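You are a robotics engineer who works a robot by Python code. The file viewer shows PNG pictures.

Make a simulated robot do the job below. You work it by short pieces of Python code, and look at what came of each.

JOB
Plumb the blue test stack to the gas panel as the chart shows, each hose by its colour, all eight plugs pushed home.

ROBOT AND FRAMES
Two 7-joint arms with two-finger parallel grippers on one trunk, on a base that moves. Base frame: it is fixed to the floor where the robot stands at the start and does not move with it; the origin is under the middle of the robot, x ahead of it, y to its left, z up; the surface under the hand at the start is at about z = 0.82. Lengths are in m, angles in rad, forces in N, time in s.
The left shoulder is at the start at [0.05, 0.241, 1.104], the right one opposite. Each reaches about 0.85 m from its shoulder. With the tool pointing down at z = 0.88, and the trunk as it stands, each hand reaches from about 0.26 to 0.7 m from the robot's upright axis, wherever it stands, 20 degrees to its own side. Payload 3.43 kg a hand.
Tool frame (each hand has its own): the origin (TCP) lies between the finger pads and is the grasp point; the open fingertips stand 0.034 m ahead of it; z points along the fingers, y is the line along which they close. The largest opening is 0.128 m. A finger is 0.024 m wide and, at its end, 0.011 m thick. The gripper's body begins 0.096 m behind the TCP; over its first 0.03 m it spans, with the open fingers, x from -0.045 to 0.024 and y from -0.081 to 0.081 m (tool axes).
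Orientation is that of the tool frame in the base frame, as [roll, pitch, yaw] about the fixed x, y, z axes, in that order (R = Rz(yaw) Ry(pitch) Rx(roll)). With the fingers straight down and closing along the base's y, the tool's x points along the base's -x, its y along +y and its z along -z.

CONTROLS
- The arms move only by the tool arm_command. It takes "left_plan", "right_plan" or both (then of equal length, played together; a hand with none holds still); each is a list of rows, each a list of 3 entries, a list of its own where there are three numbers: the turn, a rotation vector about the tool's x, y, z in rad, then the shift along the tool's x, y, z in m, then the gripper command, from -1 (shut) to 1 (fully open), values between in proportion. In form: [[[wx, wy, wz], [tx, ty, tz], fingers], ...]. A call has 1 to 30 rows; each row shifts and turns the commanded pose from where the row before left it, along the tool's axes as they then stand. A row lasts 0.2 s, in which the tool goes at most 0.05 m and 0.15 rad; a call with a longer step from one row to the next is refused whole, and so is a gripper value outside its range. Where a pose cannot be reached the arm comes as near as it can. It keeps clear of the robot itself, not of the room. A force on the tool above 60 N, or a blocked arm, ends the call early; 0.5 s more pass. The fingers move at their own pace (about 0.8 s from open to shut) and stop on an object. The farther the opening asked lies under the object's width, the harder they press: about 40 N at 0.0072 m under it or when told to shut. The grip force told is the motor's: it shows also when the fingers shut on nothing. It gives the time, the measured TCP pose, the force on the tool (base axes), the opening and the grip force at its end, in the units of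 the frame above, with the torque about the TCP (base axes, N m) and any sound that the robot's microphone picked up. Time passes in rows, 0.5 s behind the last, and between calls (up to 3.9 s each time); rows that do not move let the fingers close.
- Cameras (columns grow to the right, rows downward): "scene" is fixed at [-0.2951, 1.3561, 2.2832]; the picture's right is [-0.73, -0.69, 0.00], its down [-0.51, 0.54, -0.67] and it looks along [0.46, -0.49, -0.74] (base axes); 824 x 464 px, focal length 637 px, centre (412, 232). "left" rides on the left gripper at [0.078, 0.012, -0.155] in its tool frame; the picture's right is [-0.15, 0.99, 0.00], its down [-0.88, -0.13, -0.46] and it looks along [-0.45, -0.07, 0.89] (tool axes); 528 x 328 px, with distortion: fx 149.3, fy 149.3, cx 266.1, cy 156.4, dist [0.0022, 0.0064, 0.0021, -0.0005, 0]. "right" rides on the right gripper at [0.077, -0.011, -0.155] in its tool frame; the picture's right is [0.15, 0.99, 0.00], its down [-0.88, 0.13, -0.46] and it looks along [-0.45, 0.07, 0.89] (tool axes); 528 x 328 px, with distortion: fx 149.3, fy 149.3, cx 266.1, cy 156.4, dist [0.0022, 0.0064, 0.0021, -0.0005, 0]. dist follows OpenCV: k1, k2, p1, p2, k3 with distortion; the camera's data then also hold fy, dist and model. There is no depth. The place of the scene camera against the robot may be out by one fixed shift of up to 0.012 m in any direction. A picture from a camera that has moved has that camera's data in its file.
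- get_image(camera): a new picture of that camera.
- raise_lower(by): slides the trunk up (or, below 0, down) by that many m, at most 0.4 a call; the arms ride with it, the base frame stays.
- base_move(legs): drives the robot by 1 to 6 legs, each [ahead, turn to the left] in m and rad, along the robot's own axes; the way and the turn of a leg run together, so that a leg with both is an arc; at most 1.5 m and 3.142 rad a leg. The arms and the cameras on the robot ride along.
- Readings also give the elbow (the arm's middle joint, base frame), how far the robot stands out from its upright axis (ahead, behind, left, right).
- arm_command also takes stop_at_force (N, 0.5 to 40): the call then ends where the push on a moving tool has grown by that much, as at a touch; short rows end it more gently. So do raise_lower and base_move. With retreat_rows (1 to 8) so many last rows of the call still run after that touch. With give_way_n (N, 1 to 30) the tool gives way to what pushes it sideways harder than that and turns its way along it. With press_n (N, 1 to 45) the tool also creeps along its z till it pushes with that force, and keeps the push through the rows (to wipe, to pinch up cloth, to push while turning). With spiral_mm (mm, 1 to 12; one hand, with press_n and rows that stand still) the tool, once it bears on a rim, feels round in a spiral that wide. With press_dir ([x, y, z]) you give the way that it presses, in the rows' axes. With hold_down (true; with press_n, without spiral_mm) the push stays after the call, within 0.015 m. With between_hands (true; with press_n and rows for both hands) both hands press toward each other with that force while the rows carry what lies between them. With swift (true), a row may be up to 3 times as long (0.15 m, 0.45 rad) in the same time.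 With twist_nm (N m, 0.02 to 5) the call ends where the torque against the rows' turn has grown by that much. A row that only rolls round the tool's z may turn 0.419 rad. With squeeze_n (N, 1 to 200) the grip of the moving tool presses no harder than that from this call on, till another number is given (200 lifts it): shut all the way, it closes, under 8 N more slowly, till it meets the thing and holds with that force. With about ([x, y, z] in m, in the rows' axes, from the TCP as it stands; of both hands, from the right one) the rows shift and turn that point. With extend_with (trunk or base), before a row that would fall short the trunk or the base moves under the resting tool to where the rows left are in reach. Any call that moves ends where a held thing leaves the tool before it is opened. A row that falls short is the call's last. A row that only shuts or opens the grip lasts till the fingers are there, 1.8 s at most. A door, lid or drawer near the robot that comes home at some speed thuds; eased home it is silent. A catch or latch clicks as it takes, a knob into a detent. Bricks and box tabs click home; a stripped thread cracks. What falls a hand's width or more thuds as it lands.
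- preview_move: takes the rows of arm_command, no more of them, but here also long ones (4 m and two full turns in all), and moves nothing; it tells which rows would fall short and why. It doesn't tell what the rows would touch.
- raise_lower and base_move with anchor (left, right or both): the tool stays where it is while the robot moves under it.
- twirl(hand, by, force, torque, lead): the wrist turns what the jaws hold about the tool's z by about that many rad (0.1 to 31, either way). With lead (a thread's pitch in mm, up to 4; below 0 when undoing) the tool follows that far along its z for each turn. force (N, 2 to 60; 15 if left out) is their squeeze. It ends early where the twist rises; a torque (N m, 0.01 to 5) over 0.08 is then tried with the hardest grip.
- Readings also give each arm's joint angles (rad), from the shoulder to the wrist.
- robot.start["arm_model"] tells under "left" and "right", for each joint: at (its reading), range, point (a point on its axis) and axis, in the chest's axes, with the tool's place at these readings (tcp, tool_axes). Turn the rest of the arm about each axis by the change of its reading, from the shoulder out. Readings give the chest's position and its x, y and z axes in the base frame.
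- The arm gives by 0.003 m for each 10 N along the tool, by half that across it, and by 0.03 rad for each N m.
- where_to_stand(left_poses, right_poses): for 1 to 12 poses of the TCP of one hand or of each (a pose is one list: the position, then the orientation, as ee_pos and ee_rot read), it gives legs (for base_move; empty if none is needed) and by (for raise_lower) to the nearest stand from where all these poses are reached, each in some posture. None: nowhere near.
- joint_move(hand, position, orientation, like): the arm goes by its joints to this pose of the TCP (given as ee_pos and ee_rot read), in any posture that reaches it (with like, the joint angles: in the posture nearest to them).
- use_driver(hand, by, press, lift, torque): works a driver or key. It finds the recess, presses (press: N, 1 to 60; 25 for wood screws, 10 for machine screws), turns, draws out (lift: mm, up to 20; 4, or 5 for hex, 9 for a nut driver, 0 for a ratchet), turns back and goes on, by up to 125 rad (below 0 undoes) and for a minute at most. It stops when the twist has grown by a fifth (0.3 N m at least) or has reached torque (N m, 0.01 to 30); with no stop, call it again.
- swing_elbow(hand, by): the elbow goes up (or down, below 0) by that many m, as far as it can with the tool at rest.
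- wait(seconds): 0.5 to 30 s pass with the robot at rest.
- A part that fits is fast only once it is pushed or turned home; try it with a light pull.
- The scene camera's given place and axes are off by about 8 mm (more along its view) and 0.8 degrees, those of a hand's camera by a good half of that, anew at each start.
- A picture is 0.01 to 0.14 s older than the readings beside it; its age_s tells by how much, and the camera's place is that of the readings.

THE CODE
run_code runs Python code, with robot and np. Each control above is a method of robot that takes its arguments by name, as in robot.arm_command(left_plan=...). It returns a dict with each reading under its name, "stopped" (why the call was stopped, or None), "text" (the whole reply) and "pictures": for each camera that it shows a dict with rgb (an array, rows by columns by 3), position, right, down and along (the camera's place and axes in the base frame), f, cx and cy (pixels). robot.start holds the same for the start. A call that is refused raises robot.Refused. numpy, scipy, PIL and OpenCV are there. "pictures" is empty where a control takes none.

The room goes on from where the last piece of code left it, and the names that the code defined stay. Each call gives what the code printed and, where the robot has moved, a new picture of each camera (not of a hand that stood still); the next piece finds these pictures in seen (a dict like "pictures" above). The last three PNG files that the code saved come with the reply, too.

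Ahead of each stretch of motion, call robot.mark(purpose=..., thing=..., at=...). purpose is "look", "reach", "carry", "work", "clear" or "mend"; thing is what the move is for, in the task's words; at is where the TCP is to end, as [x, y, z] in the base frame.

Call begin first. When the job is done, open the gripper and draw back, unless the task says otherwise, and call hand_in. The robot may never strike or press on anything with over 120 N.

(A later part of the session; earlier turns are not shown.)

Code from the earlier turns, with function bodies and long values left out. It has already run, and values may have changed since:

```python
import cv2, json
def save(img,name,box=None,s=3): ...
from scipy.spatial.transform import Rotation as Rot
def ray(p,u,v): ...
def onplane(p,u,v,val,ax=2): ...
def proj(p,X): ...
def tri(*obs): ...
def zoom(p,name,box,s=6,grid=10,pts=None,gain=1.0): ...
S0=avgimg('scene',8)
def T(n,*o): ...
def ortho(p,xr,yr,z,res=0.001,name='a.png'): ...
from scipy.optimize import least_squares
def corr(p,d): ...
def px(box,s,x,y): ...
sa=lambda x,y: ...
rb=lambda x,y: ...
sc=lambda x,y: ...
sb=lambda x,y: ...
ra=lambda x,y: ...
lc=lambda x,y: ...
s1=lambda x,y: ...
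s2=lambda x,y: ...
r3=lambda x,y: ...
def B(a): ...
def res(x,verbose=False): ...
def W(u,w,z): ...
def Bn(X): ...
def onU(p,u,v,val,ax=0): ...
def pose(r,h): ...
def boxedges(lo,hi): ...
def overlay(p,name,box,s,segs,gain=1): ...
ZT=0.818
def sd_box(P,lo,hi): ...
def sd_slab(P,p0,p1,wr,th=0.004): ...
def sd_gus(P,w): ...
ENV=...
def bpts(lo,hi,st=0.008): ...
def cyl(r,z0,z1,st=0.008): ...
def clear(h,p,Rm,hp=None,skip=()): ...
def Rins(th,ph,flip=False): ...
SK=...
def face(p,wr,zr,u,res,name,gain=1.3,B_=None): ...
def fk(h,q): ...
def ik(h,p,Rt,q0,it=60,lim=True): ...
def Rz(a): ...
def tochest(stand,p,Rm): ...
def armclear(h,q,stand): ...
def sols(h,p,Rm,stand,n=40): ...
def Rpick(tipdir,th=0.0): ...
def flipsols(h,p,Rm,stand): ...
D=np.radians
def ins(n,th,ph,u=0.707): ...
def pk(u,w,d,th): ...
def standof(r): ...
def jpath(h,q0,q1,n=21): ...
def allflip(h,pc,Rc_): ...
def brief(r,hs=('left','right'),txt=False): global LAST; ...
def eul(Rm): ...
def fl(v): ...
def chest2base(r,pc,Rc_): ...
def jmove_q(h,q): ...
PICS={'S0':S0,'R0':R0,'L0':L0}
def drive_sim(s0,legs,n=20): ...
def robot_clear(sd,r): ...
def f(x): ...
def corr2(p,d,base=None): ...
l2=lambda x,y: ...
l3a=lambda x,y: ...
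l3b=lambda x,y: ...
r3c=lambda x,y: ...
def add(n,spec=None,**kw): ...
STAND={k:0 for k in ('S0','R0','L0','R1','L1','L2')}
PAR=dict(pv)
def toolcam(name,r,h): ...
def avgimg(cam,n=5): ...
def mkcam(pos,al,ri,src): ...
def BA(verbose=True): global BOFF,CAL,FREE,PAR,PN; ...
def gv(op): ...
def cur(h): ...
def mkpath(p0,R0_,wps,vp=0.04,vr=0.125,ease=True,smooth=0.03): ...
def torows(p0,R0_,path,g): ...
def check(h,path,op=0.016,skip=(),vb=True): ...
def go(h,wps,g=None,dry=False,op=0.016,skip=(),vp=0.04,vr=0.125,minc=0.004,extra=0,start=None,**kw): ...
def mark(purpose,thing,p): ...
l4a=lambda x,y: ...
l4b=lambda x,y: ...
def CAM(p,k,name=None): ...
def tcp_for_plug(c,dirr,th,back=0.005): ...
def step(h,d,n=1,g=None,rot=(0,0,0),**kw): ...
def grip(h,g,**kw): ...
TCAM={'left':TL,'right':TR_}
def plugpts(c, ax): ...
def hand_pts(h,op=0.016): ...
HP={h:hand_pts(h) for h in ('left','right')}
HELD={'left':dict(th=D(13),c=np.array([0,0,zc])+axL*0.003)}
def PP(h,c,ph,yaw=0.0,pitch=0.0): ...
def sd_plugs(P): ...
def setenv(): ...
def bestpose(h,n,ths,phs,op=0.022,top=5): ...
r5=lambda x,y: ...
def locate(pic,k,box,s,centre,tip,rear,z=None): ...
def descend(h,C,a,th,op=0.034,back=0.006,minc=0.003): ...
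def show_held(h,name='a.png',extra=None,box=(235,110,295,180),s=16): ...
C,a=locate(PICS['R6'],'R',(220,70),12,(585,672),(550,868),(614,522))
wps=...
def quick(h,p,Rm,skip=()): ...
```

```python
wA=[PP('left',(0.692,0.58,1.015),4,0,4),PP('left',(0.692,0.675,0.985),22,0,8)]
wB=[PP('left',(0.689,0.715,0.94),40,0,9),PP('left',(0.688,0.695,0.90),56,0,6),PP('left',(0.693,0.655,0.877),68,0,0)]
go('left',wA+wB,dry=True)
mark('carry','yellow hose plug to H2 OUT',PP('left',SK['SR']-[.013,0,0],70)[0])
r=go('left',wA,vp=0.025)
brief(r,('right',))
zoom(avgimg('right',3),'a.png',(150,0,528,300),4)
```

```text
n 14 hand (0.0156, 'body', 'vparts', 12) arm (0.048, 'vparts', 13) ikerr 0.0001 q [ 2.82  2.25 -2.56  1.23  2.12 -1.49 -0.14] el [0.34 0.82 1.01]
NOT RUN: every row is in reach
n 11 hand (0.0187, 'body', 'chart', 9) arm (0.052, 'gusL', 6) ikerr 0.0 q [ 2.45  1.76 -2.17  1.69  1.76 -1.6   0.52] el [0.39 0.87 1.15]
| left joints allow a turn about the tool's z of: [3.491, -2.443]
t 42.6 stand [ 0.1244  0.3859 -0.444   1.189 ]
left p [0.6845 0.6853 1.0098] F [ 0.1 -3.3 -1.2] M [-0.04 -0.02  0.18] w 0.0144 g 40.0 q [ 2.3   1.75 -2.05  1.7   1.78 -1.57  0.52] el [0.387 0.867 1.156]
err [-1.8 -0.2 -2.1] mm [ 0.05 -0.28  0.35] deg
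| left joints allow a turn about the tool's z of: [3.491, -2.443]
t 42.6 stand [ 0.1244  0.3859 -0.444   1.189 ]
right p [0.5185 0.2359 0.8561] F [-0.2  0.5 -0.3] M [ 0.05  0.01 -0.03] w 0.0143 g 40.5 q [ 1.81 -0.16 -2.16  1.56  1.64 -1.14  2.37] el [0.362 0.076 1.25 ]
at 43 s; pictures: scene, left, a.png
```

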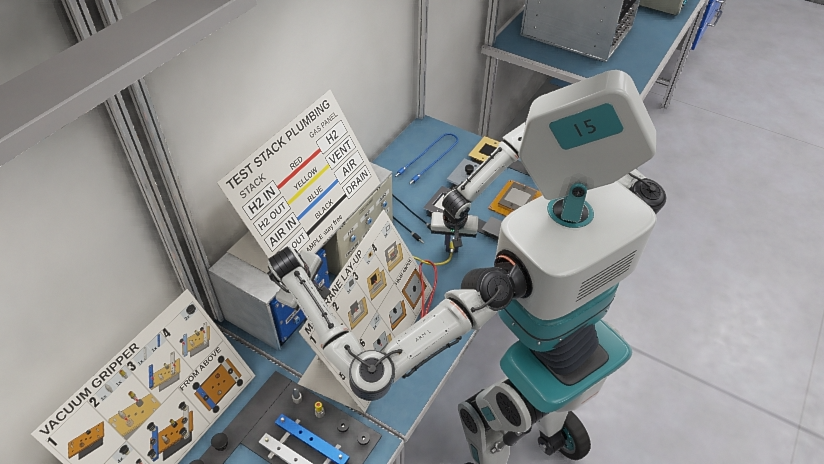

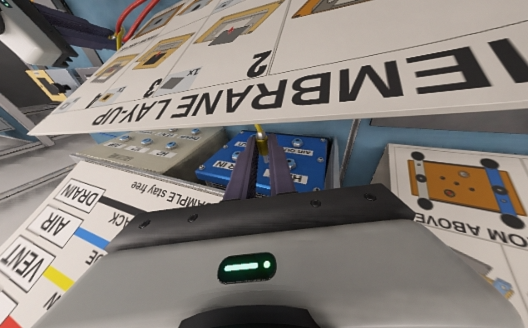

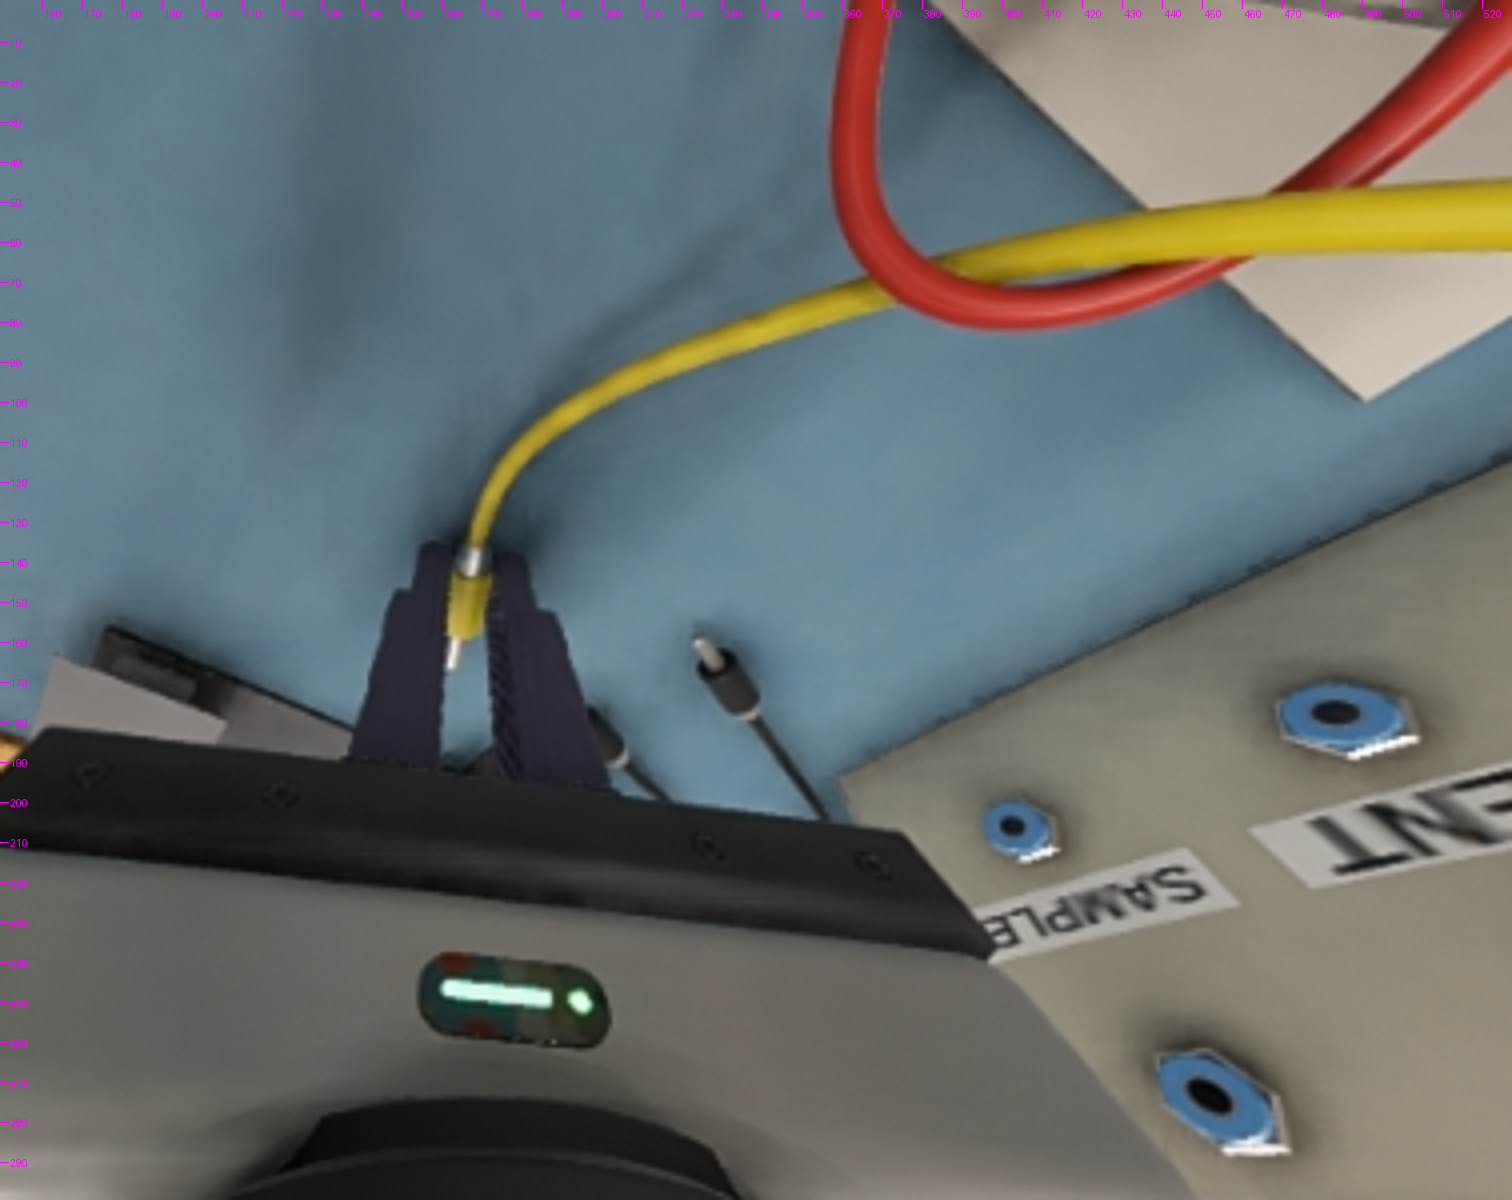

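```python
S2=avgimg('scene',6); PICS['L8']=avgimg('left',5); PICS['R7']=avgimg('right',5); STAND['L8']=1; STAND['R7']=1
zoom(S2,'a.png',(270,190,480,430),6)
zoom(PICS['L8'],'b.png',(0,0,528,230),3,gain=1.2)
zoom(PICS['L8'],'c.png',(180,100,380,210),8,gain=1.3)
```

```text
at 43 s; pictures: a.png, b.png, c.png
```

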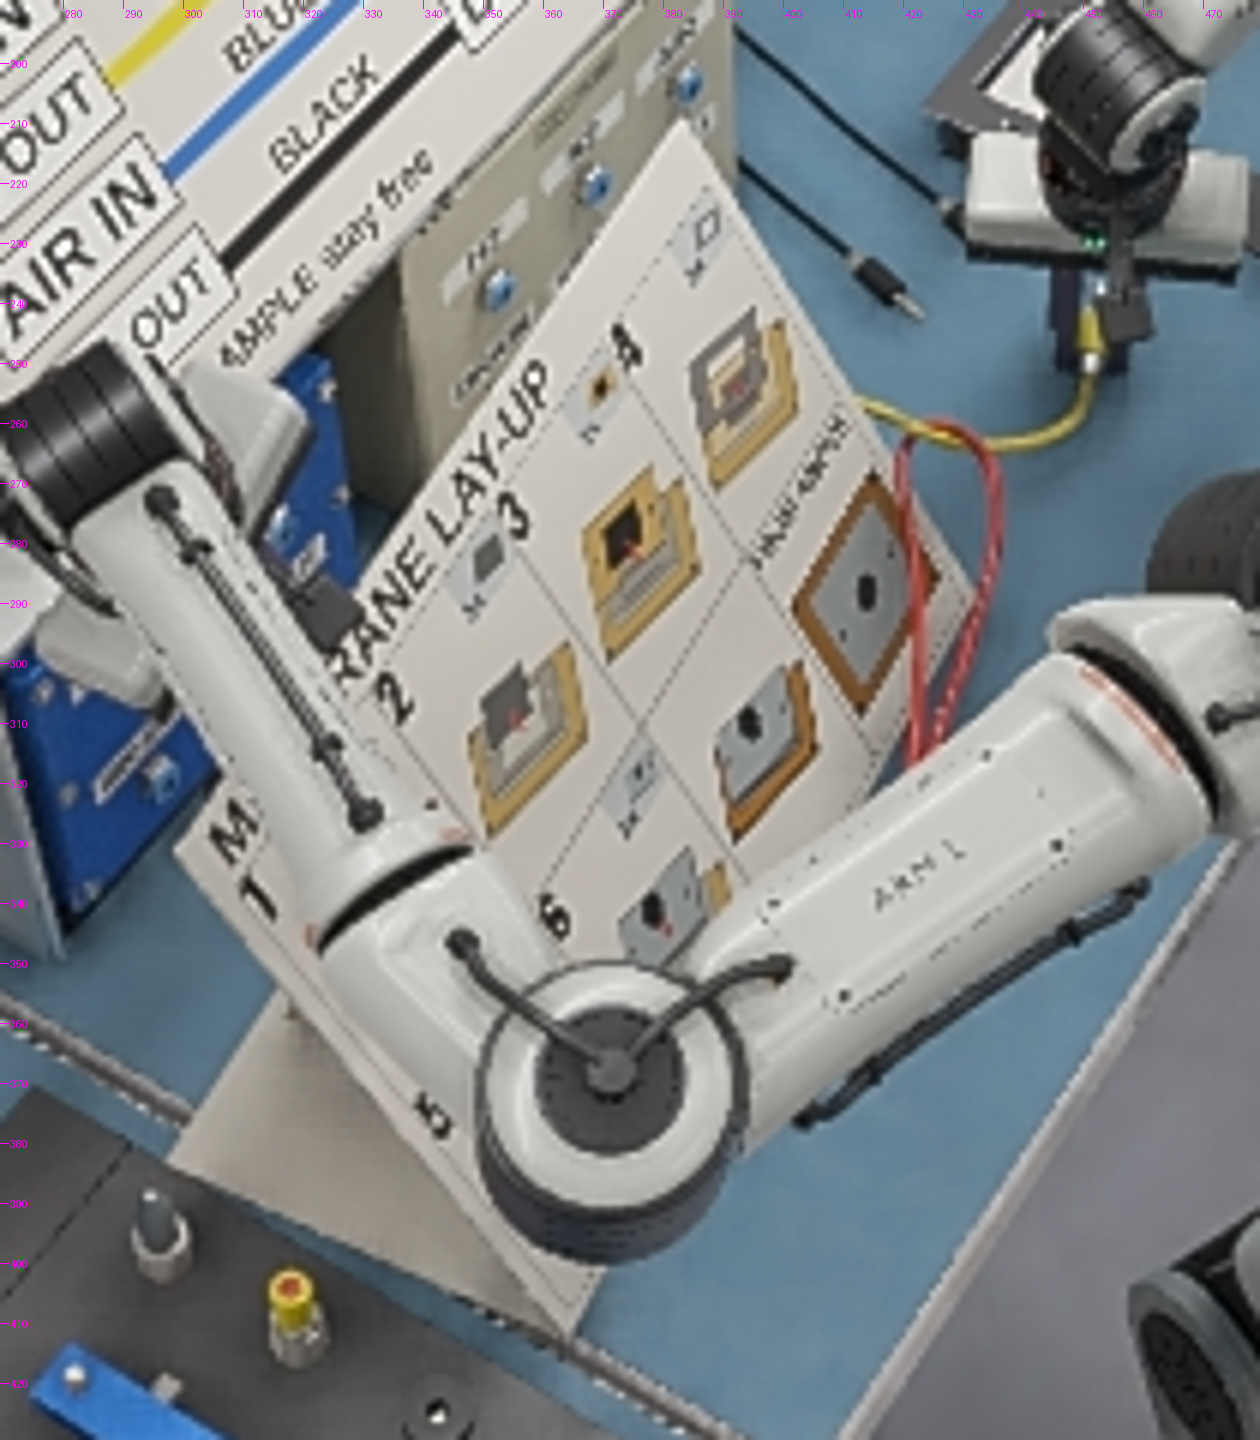

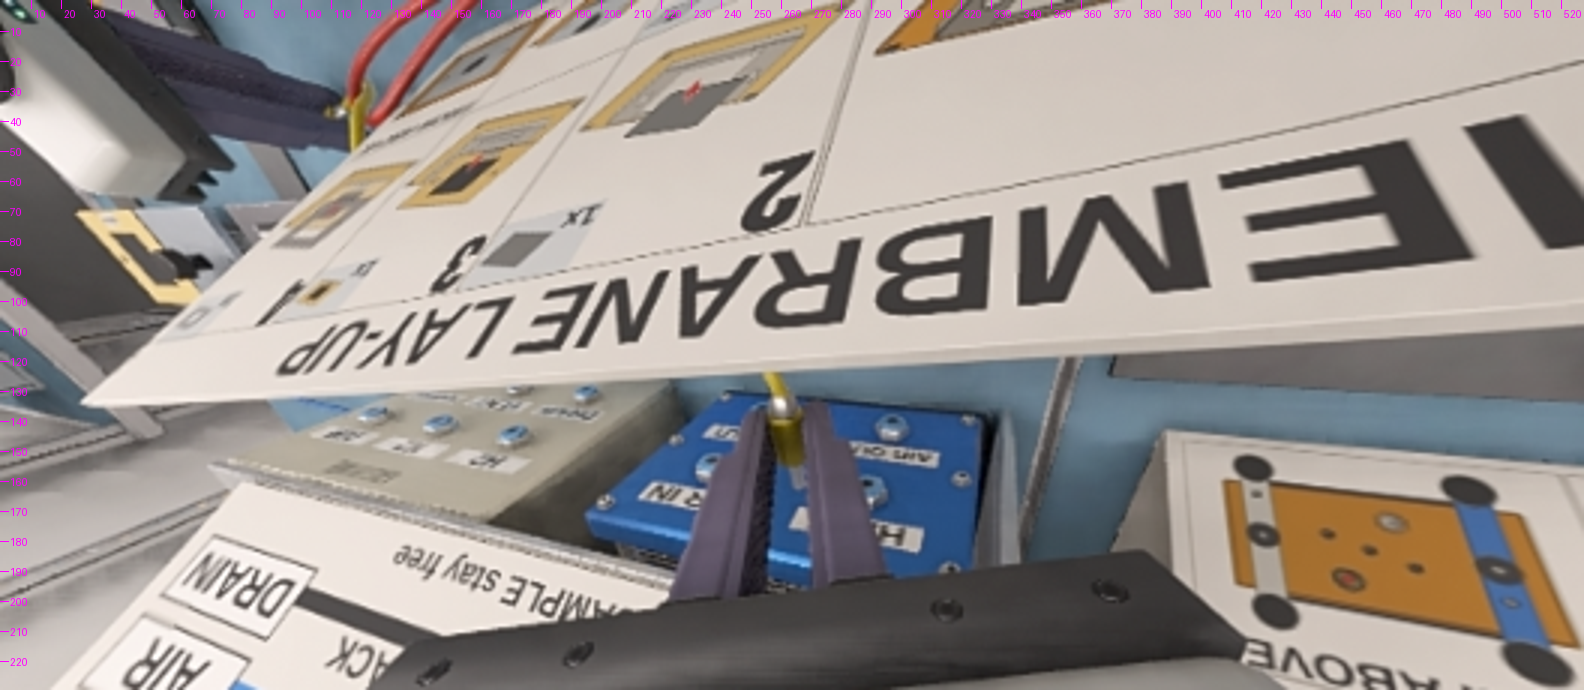

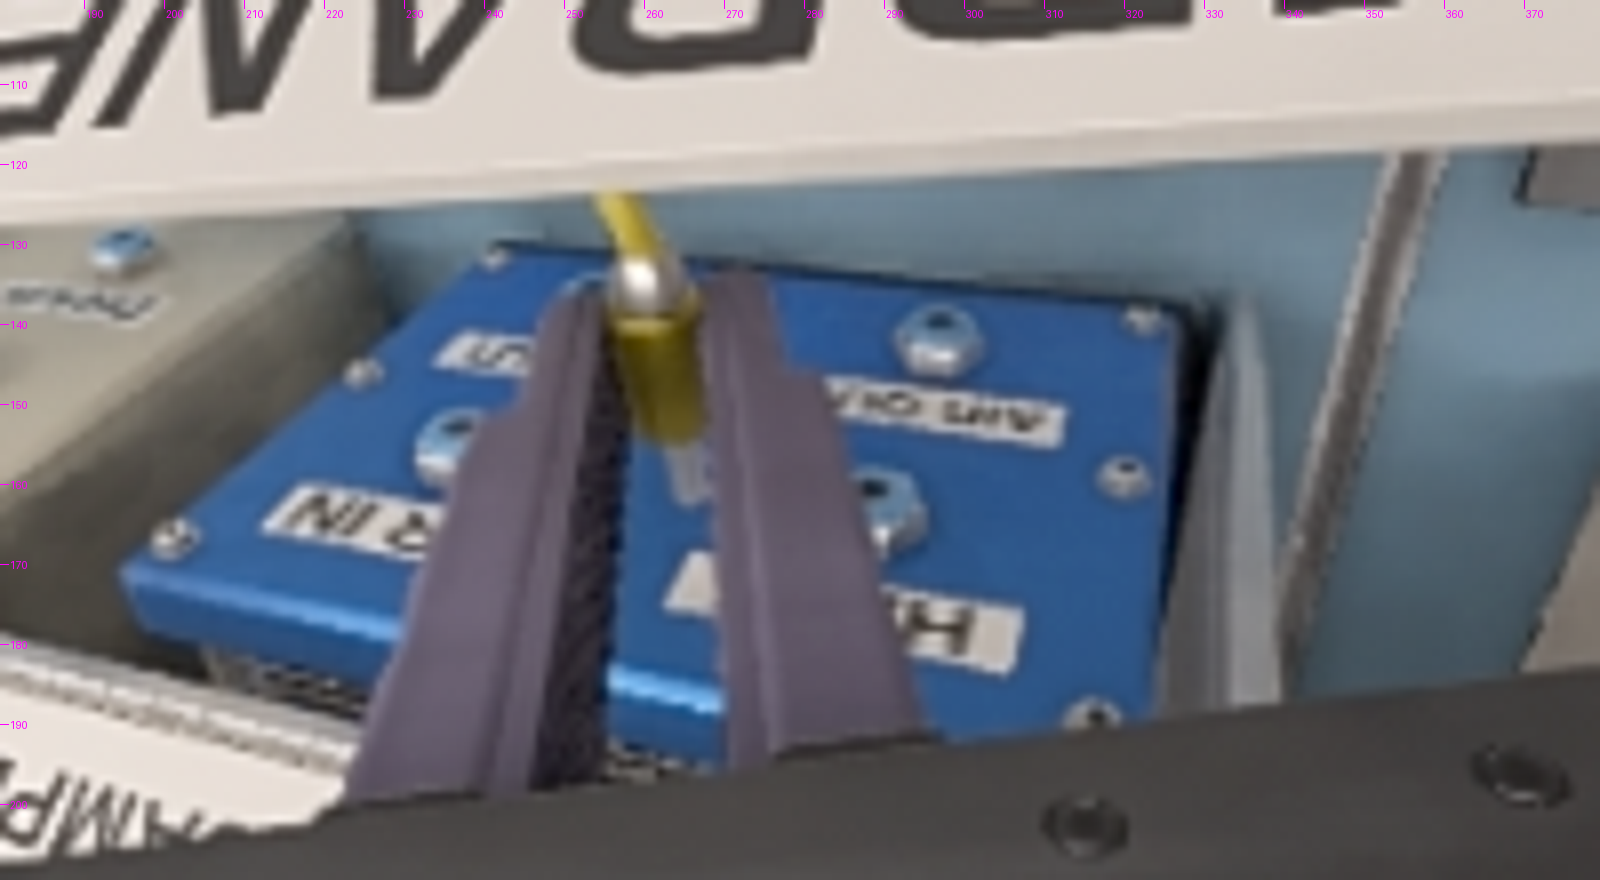

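```python
r=robot.wait(seconds=1.0); brief(r)
Sc=CAM(S2,'S'); s3=lambda x,y:px((270,190),6,x,y)
def chartpts():
    P_=PAR; return dict(TR=(P_['ctu'],P_['cwr'],P_['ctz']),TL=(P_['ctu'],P_['cwl'],P_['ctz']),BR=(P_['cu'],P_['cwr'],ZT),BL=(P_['cu'],P_['cwl'],ZT),fL=(P_['fu'],P_['cwl'],ZT),fR=(P_['fu'],P_['cwr'],ZT))
C0P=np.array([(PAR['cu']+PAR['fu'])/2,(PAR['cwr']+PAR['cwl'])/2,ZT])
def chartT(x): 
    Rm=Rot.from_rotvec(x[3:6]).as_matrix(); return lambda P:(np.array(P)-C0P)@Rm.T+C0P+x[:3]
def fitchart(ob,planar=False):
    cp=chartpts()
    def f(x):
        T_=chartT(x); r=[]
        for c,n,uv in ob: r+=list(proj(c,W(*T_(cp[n])))[0]-uv)
        return np.r_[r,x[2]*(1e4 if planar else 30),x[3:5]*(1e4 if planar else 3)]
    s=least_squares(f,np.zeros(6)); print('chart shift',np.round(s.x[:3],4),'rot deg',np.round(np.degrees(s.x[3:]),2),'res',np.round(s.fun[:-3],1)); 
    print({k:np.round(chartT(s.x)(v),3) for k,v in cp.items()}); return s.x
ob=[(Sc,'TR',s3(682,116)),(Sc,'TL',s3(172,850)),(Sc,'BR',s3(975,607)),(Sc,'BL',s3(567,1338)),(Sc,'fL',s3(166,1164)),(CAM(PICS['L8'],'L'),'TR',px((0,0),3,80,404)),(CAM(PICS['R7'],'R'),'fR',px((150,0),4,1367,401))]
XC=fitchart(ob); XC2=fitchart(ob,True)
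zoom(PICS['R7'],'a.png',(330,0,528,120),8,gain=1.3)
for n,uv in [('plate near right',s3(590,1415)),('plate far right',s3(35,1090)),('plate mid',s3(135,1143))]: print(n,onU(Sc,*uv,ZT+.006,2))
```

```text
t 43.6 stand [ 0.1245  0.3858 -0.444   1.189 ]
left p [0.6845 0.685  1.0098] F [-0.8 -2.  -0.3] M [-0.02  0.01  0.1 ] w 0.0144 g 40.3 q [ 2.3   1.75 -2.05  1.7   1.77 -1.57  0.52] el [0.387 0.869 1.157]
right p [0.5185 0.2359 0.856 ] F [-0.4  0.9 -0.3] M [ 0.03  0.   -0.01] w 0.0143 g 39.7 q [ 1.81 -0.16 -2.16  1.56  1.64 -1.14  2.37] el [0.362 0.076 1.25 ]
chart shift [-0.0022  0.0768  0.0002] rot deg [ 0.18 -0.35  6.13] res [-0.5 -0.6  0.7  0.  -1.2 -1.9 -0.6  0.6 -0.7  0.3 -0.3  0.1 -0.5 -0.9]
{'TR': array([0.649, 0.407, 1.081]), 'TL': array([0.604, 0.827, 1.082]), 'BR': array([0.5  , 0.392, 0.818]), 'BL': array([0.455, 0.812, 0.819]), 'fL': array([0.644, 0.833, 0.821]), 'fR': array([0.689, 0.412, 0.819])}
chart shift [-0.003   0.0769  0.    ] rot deg [-0.   -0.    6.03] res [-0.8 -0.4  0.1  0.4 -0.8 -1.9 -0.5  0.9 -0.5  0.6  0.2  0.4 -1.3 -1.5]
{'TR': array([0.649, 0.408, 1.081]), 'TL': array([0.605, 0.828, 1.081]), 'BR': array([0.499, 0.392, 0.819]), 'BL': array([0.454, 0.813, 0.819]), 'fL': array([0.643, 0.833, 0.819]), 'fR': array([0.688, 0.412, 0.819])}
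plate near right [0.4268 0.8356 0.8251]
plate far right [0.7098 0.8332 0.8251]
plate mid [0.6579 0.8316 0.8251]
at 44 s; pictures: scene, a.png
```

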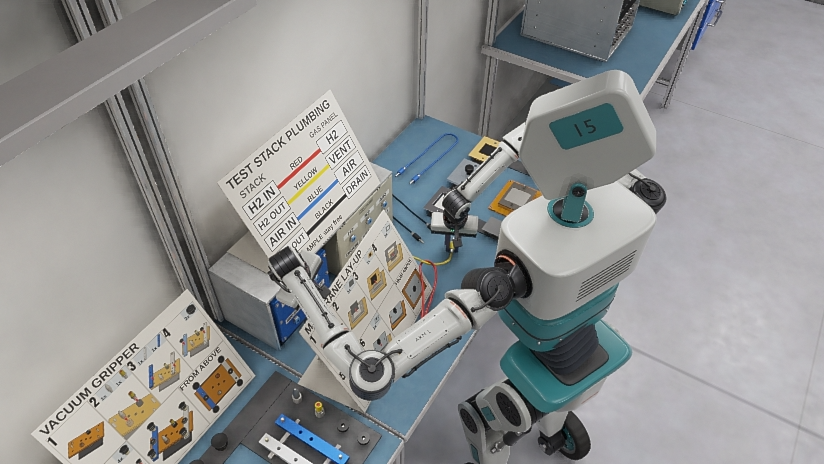

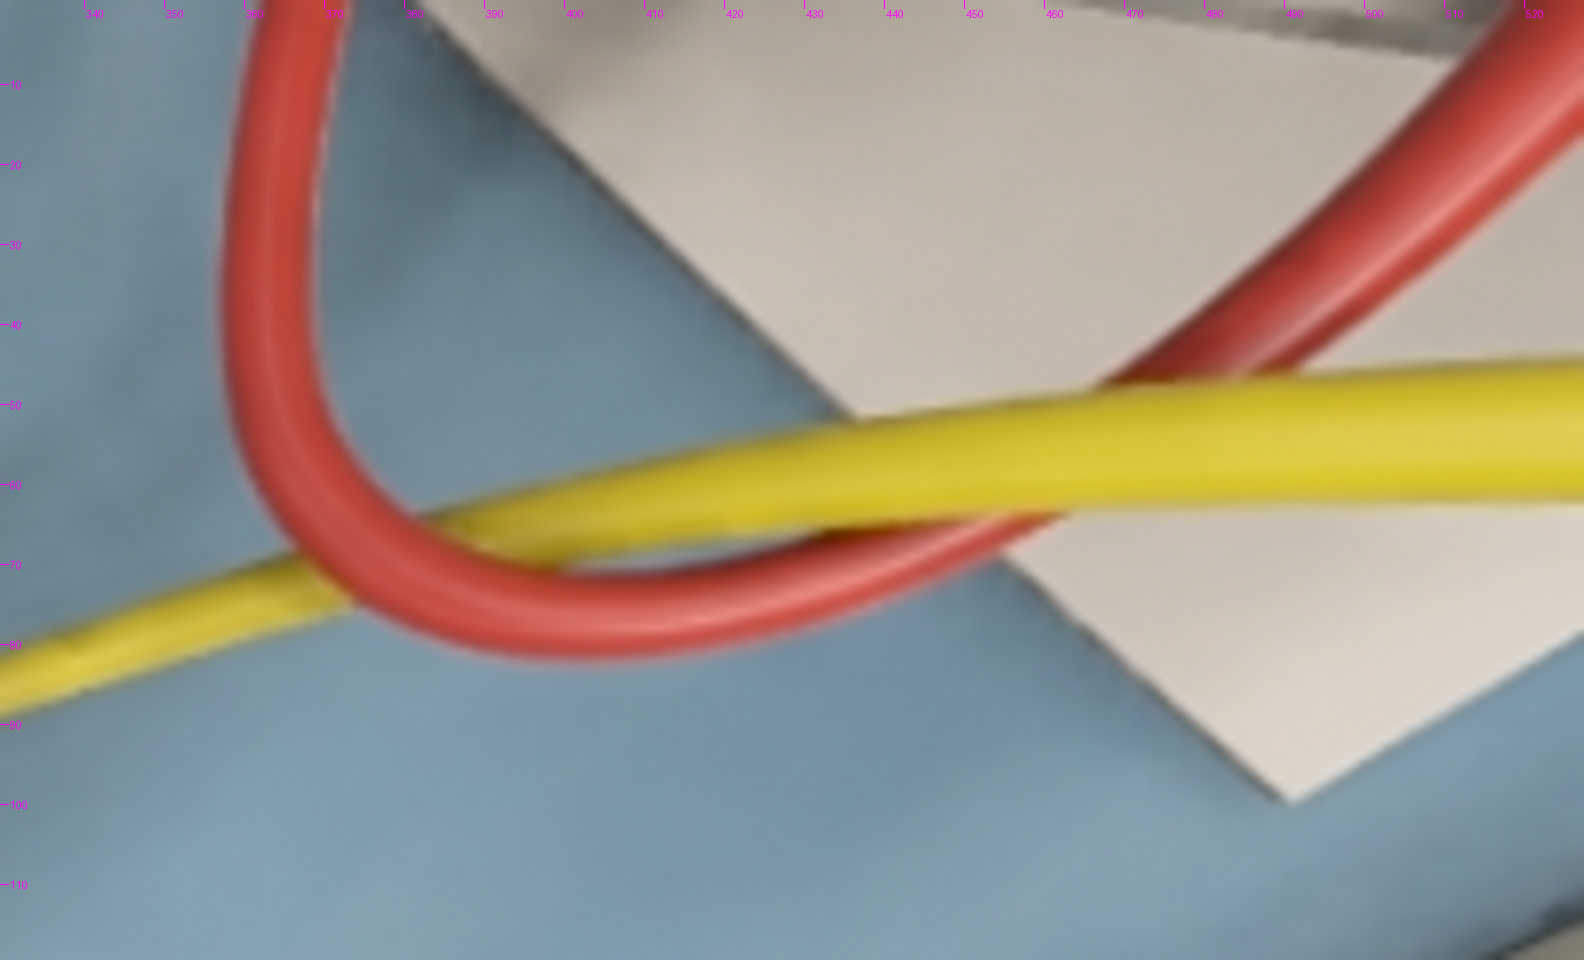

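```python
for i in range(2):
    r=robot.wait(seconds=2.0); brief(r)
a=avgimg('right',3); zoom(a,'a.png',(150,0,528,300),3)
print(np.abs(a['rgb'].astype(int)-PICS['R7']['rgb']).mean())
```

```text
t 45.6 stand [ 0.1245  0.3858 -0.444   1.189 ]
left p [0.6845 0.685  1.0098] F [ 0.  -1.7  0.1] M [-0.06 -0.03  0.12] w 0.0144 g 39.4 q [ 2.3   1.75 -2.05  1.7   1.77 -1.57  0.52] el [0.387 0.869 1.157]
right p [0.5185 0.2359 0.856 ] F [0.1 0.5 0.7] M [ 0.04  0.02 -0.04] w 0.0143 g 39.6 q [ 1.81 -0.16 -2.16  1.56  1.64 -1.14  2.37] el [0.362 0.076 1.25 ]
t 47.6 stand [ 0.1245  0.3858 -0.444   1.189 ]
left p [0.6846 0.685  1.0098] F [ 1.  -2.4 -2.1] M [-0.   -0.02  0.11] w 0.0144 g 40.1 q [ 2.3   1.75 -2.05  1.7   1.77 -1.57  0.52] el [0.387 0.869 1.157]
right p [0.5185 0.2359 0.856 ] F [-0.2 -0.3  0.7] M [ 0.03 -0.01 -0.01] w 0.0143 g 39.8 q [ 1.81 -0.16 -2.16  1.56  1.64 -1.14  2.37] el [0.362 0.076 1.25 ]
5.788038540896773
at 48 s; pictures: scene, a.png
```

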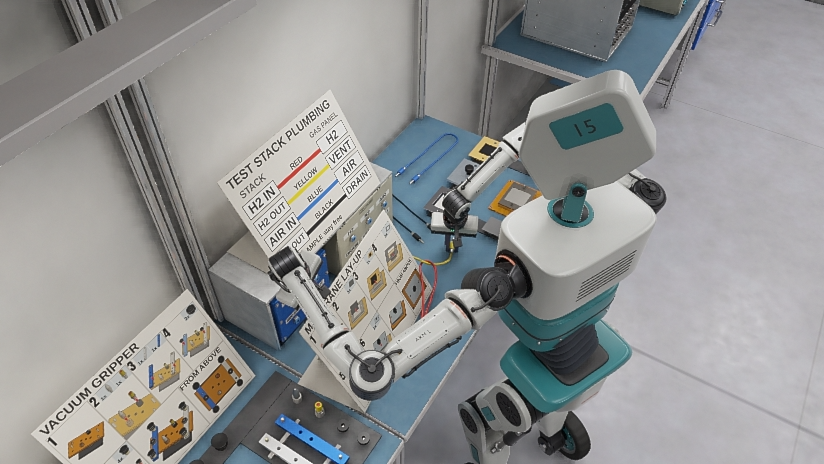

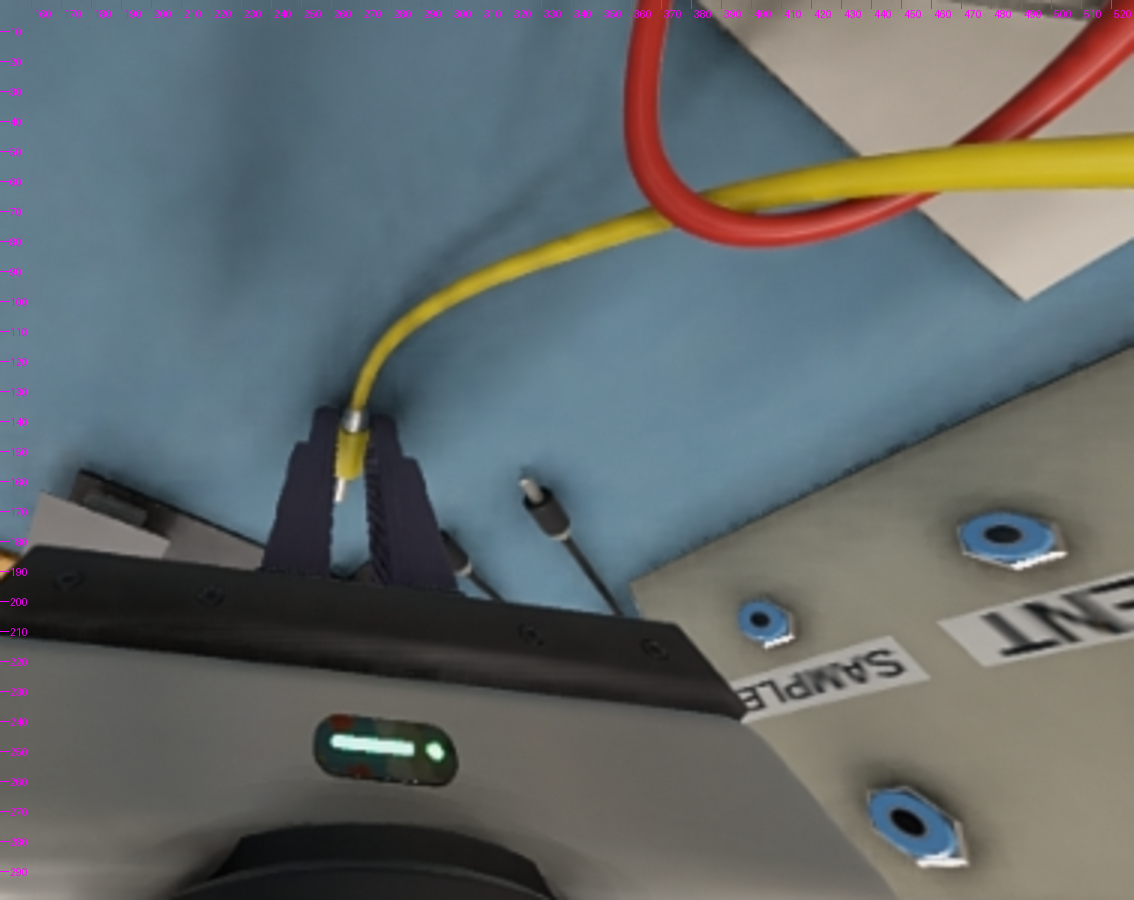

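```python
CHX=XC2.copy()
_setenv3=setenv
def setenv():
    _setenv3()
    Rm=Rot.from_rotvec(CHX[3:6]).as_matrix(); t=CHX[:3].copy()
    for k in ('chart','foot','gusR','gusL'):
        ENV[k]=(lambda f:(lambda P:f((P-C0P-t)@Rm+C0P)))(ENV[k])
setenv()
d=np.abs(cv2.GaussianBlur(S2['rgb'],(3,3),0).astype(float)/S2['rgb'][330:460,0:280].mean()-cv2.GaussianBlur(S0['rgb'],(3,3),0).astype(float)/S0['rgb'][330:460,0:280].mean())
zoom(np.clip(d*400,0,255).astype(np.uint8),'b.png',(0,250,420,464),3)
def PRE(h,n,ph,gap=0.005): return PP(h,SK[n]-[0.031+gap,0,0],ph)
mark('carry','yellow hose plug to VENT',PP('right',SK['VENT']-[.013,0,0],-40)[0])
wps=[PP('right',(0.545,0.228,0.865),-3,-58),PP('right',(0.62,0.265,0.885),-20,-28),PP('right',(0.675,0.33,0.874),-37,-4),PRE('right','VENT',-40,0.008)]
r=go('right',wps,vp=0.022,vr=0.1,skip=[('fing','table')])
brief(r,('left',))
PICS['R8']=show_held('right',extra=[SK['VENT']])
```

```text
n 16 hand (0.0341, 'fing', 'socks', 15) arm (0.083, 'house', 15) ikerr 0.0002 q [ 1.36 -0.06 -1.66  0.93  2.   -0.83  0.4 ] el [0.35 0.05 1.12]
| right joints allow a turn about the tool's z of: [2.967, -3.316]
t 51.2 stand [ 0.1245  0.3859 -0.444   1.1893]
right p [0.6745 0.338  0.8886] F [ 0.5 -0.4 -1.2] M [ 0.   -0.03 -0.01] w 0.0143 g 40.4 q [ 1.34 -0.06 -1.63  0.92  1.97 -0.84  0.39] el [0.354 0.054 1.119]
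err [ 0.1 -0.2 -0.8] mm [0.11 0.19 0.2 ] deg
| right joints allow a turn about the tool's z of: [2.967, -3.316]
t 51.2 stand [ 0.1245  0.3859 -0.444   1.1893]
left p [0.6854 0.6842 1.0117] F [ 0.1 -0.7 -0.4] M [-0.01  0.02  0.06] w 0.0144 g 39.5 q [ 2.3   1.75 -2.05  1.69  1.78 -1.58  0.52] el [0.384 0.868 1.158]
at 51 s; pictures: scene, right, b.png, a.png
```

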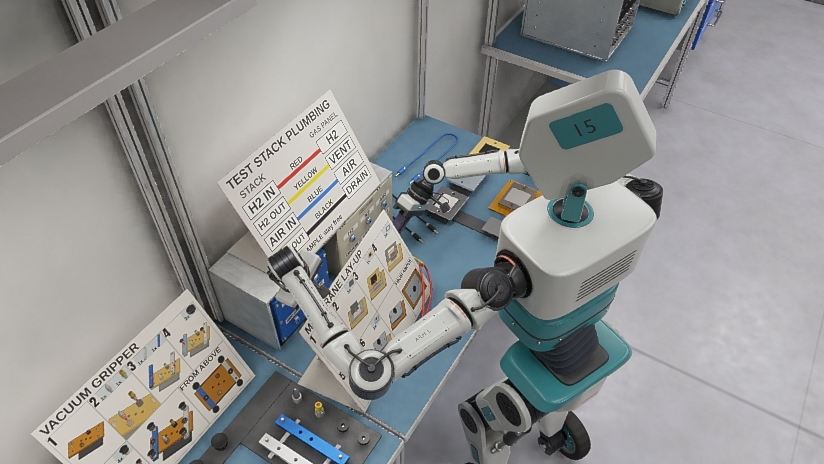

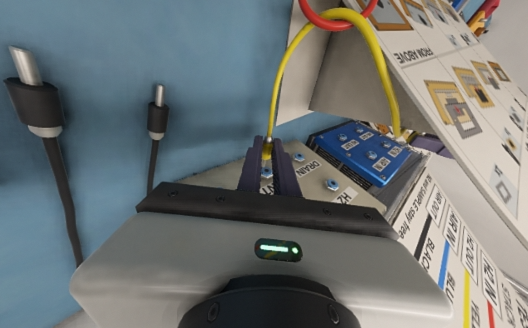

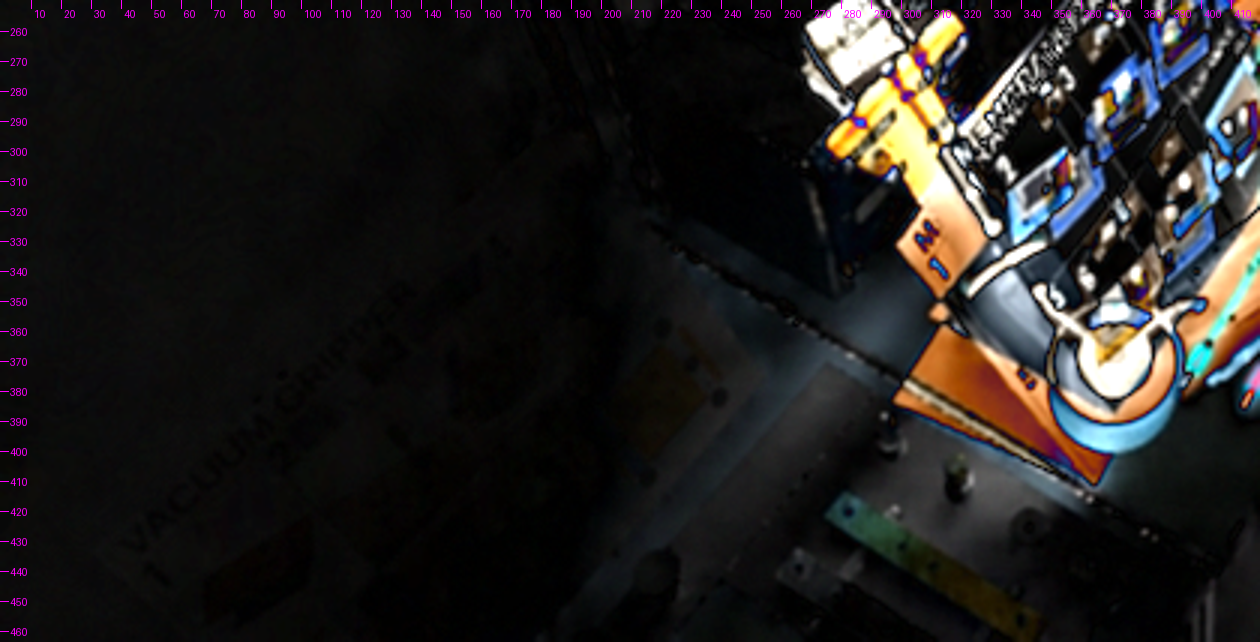

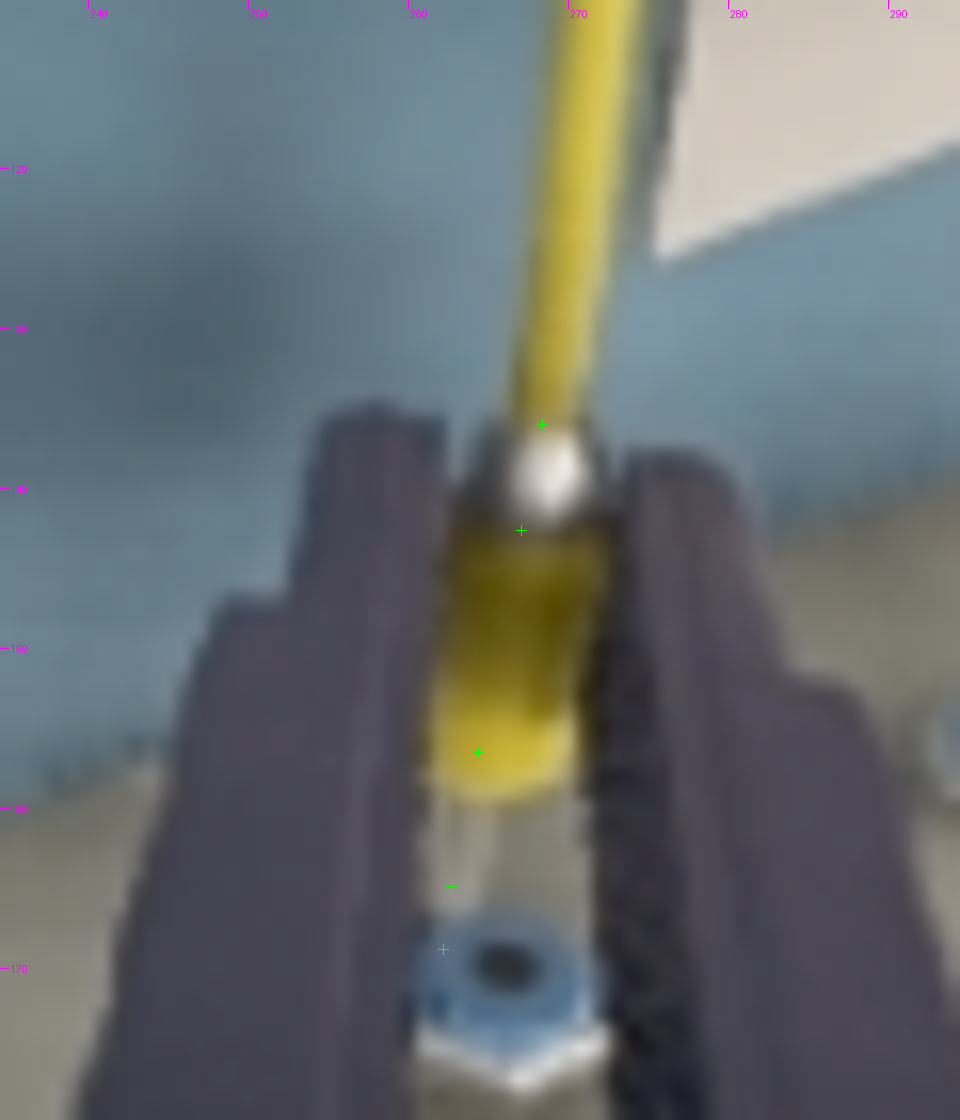

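```python
STAND['R8']=1
zoom(PICS['R8'],'a.png',(240,100,440,220),8,gain=1.2,pts=proj(CAM(PICS['R8'],'R'),np.array([W(*s) for s in SK.values()])))
zoom(PICS['R7'],'b.png',(380,150,528,300),7,gain=1.2,pts=proj(CAM(PICS['R7'],'R'),np.array([W(*s) for s in SK.values()])))
zoom(PICS['R8'],'c.png',(230,0,528,200),5,gain=1.2)
```

```text
at 51 s; pictures: a.png, b.png, c.png
```

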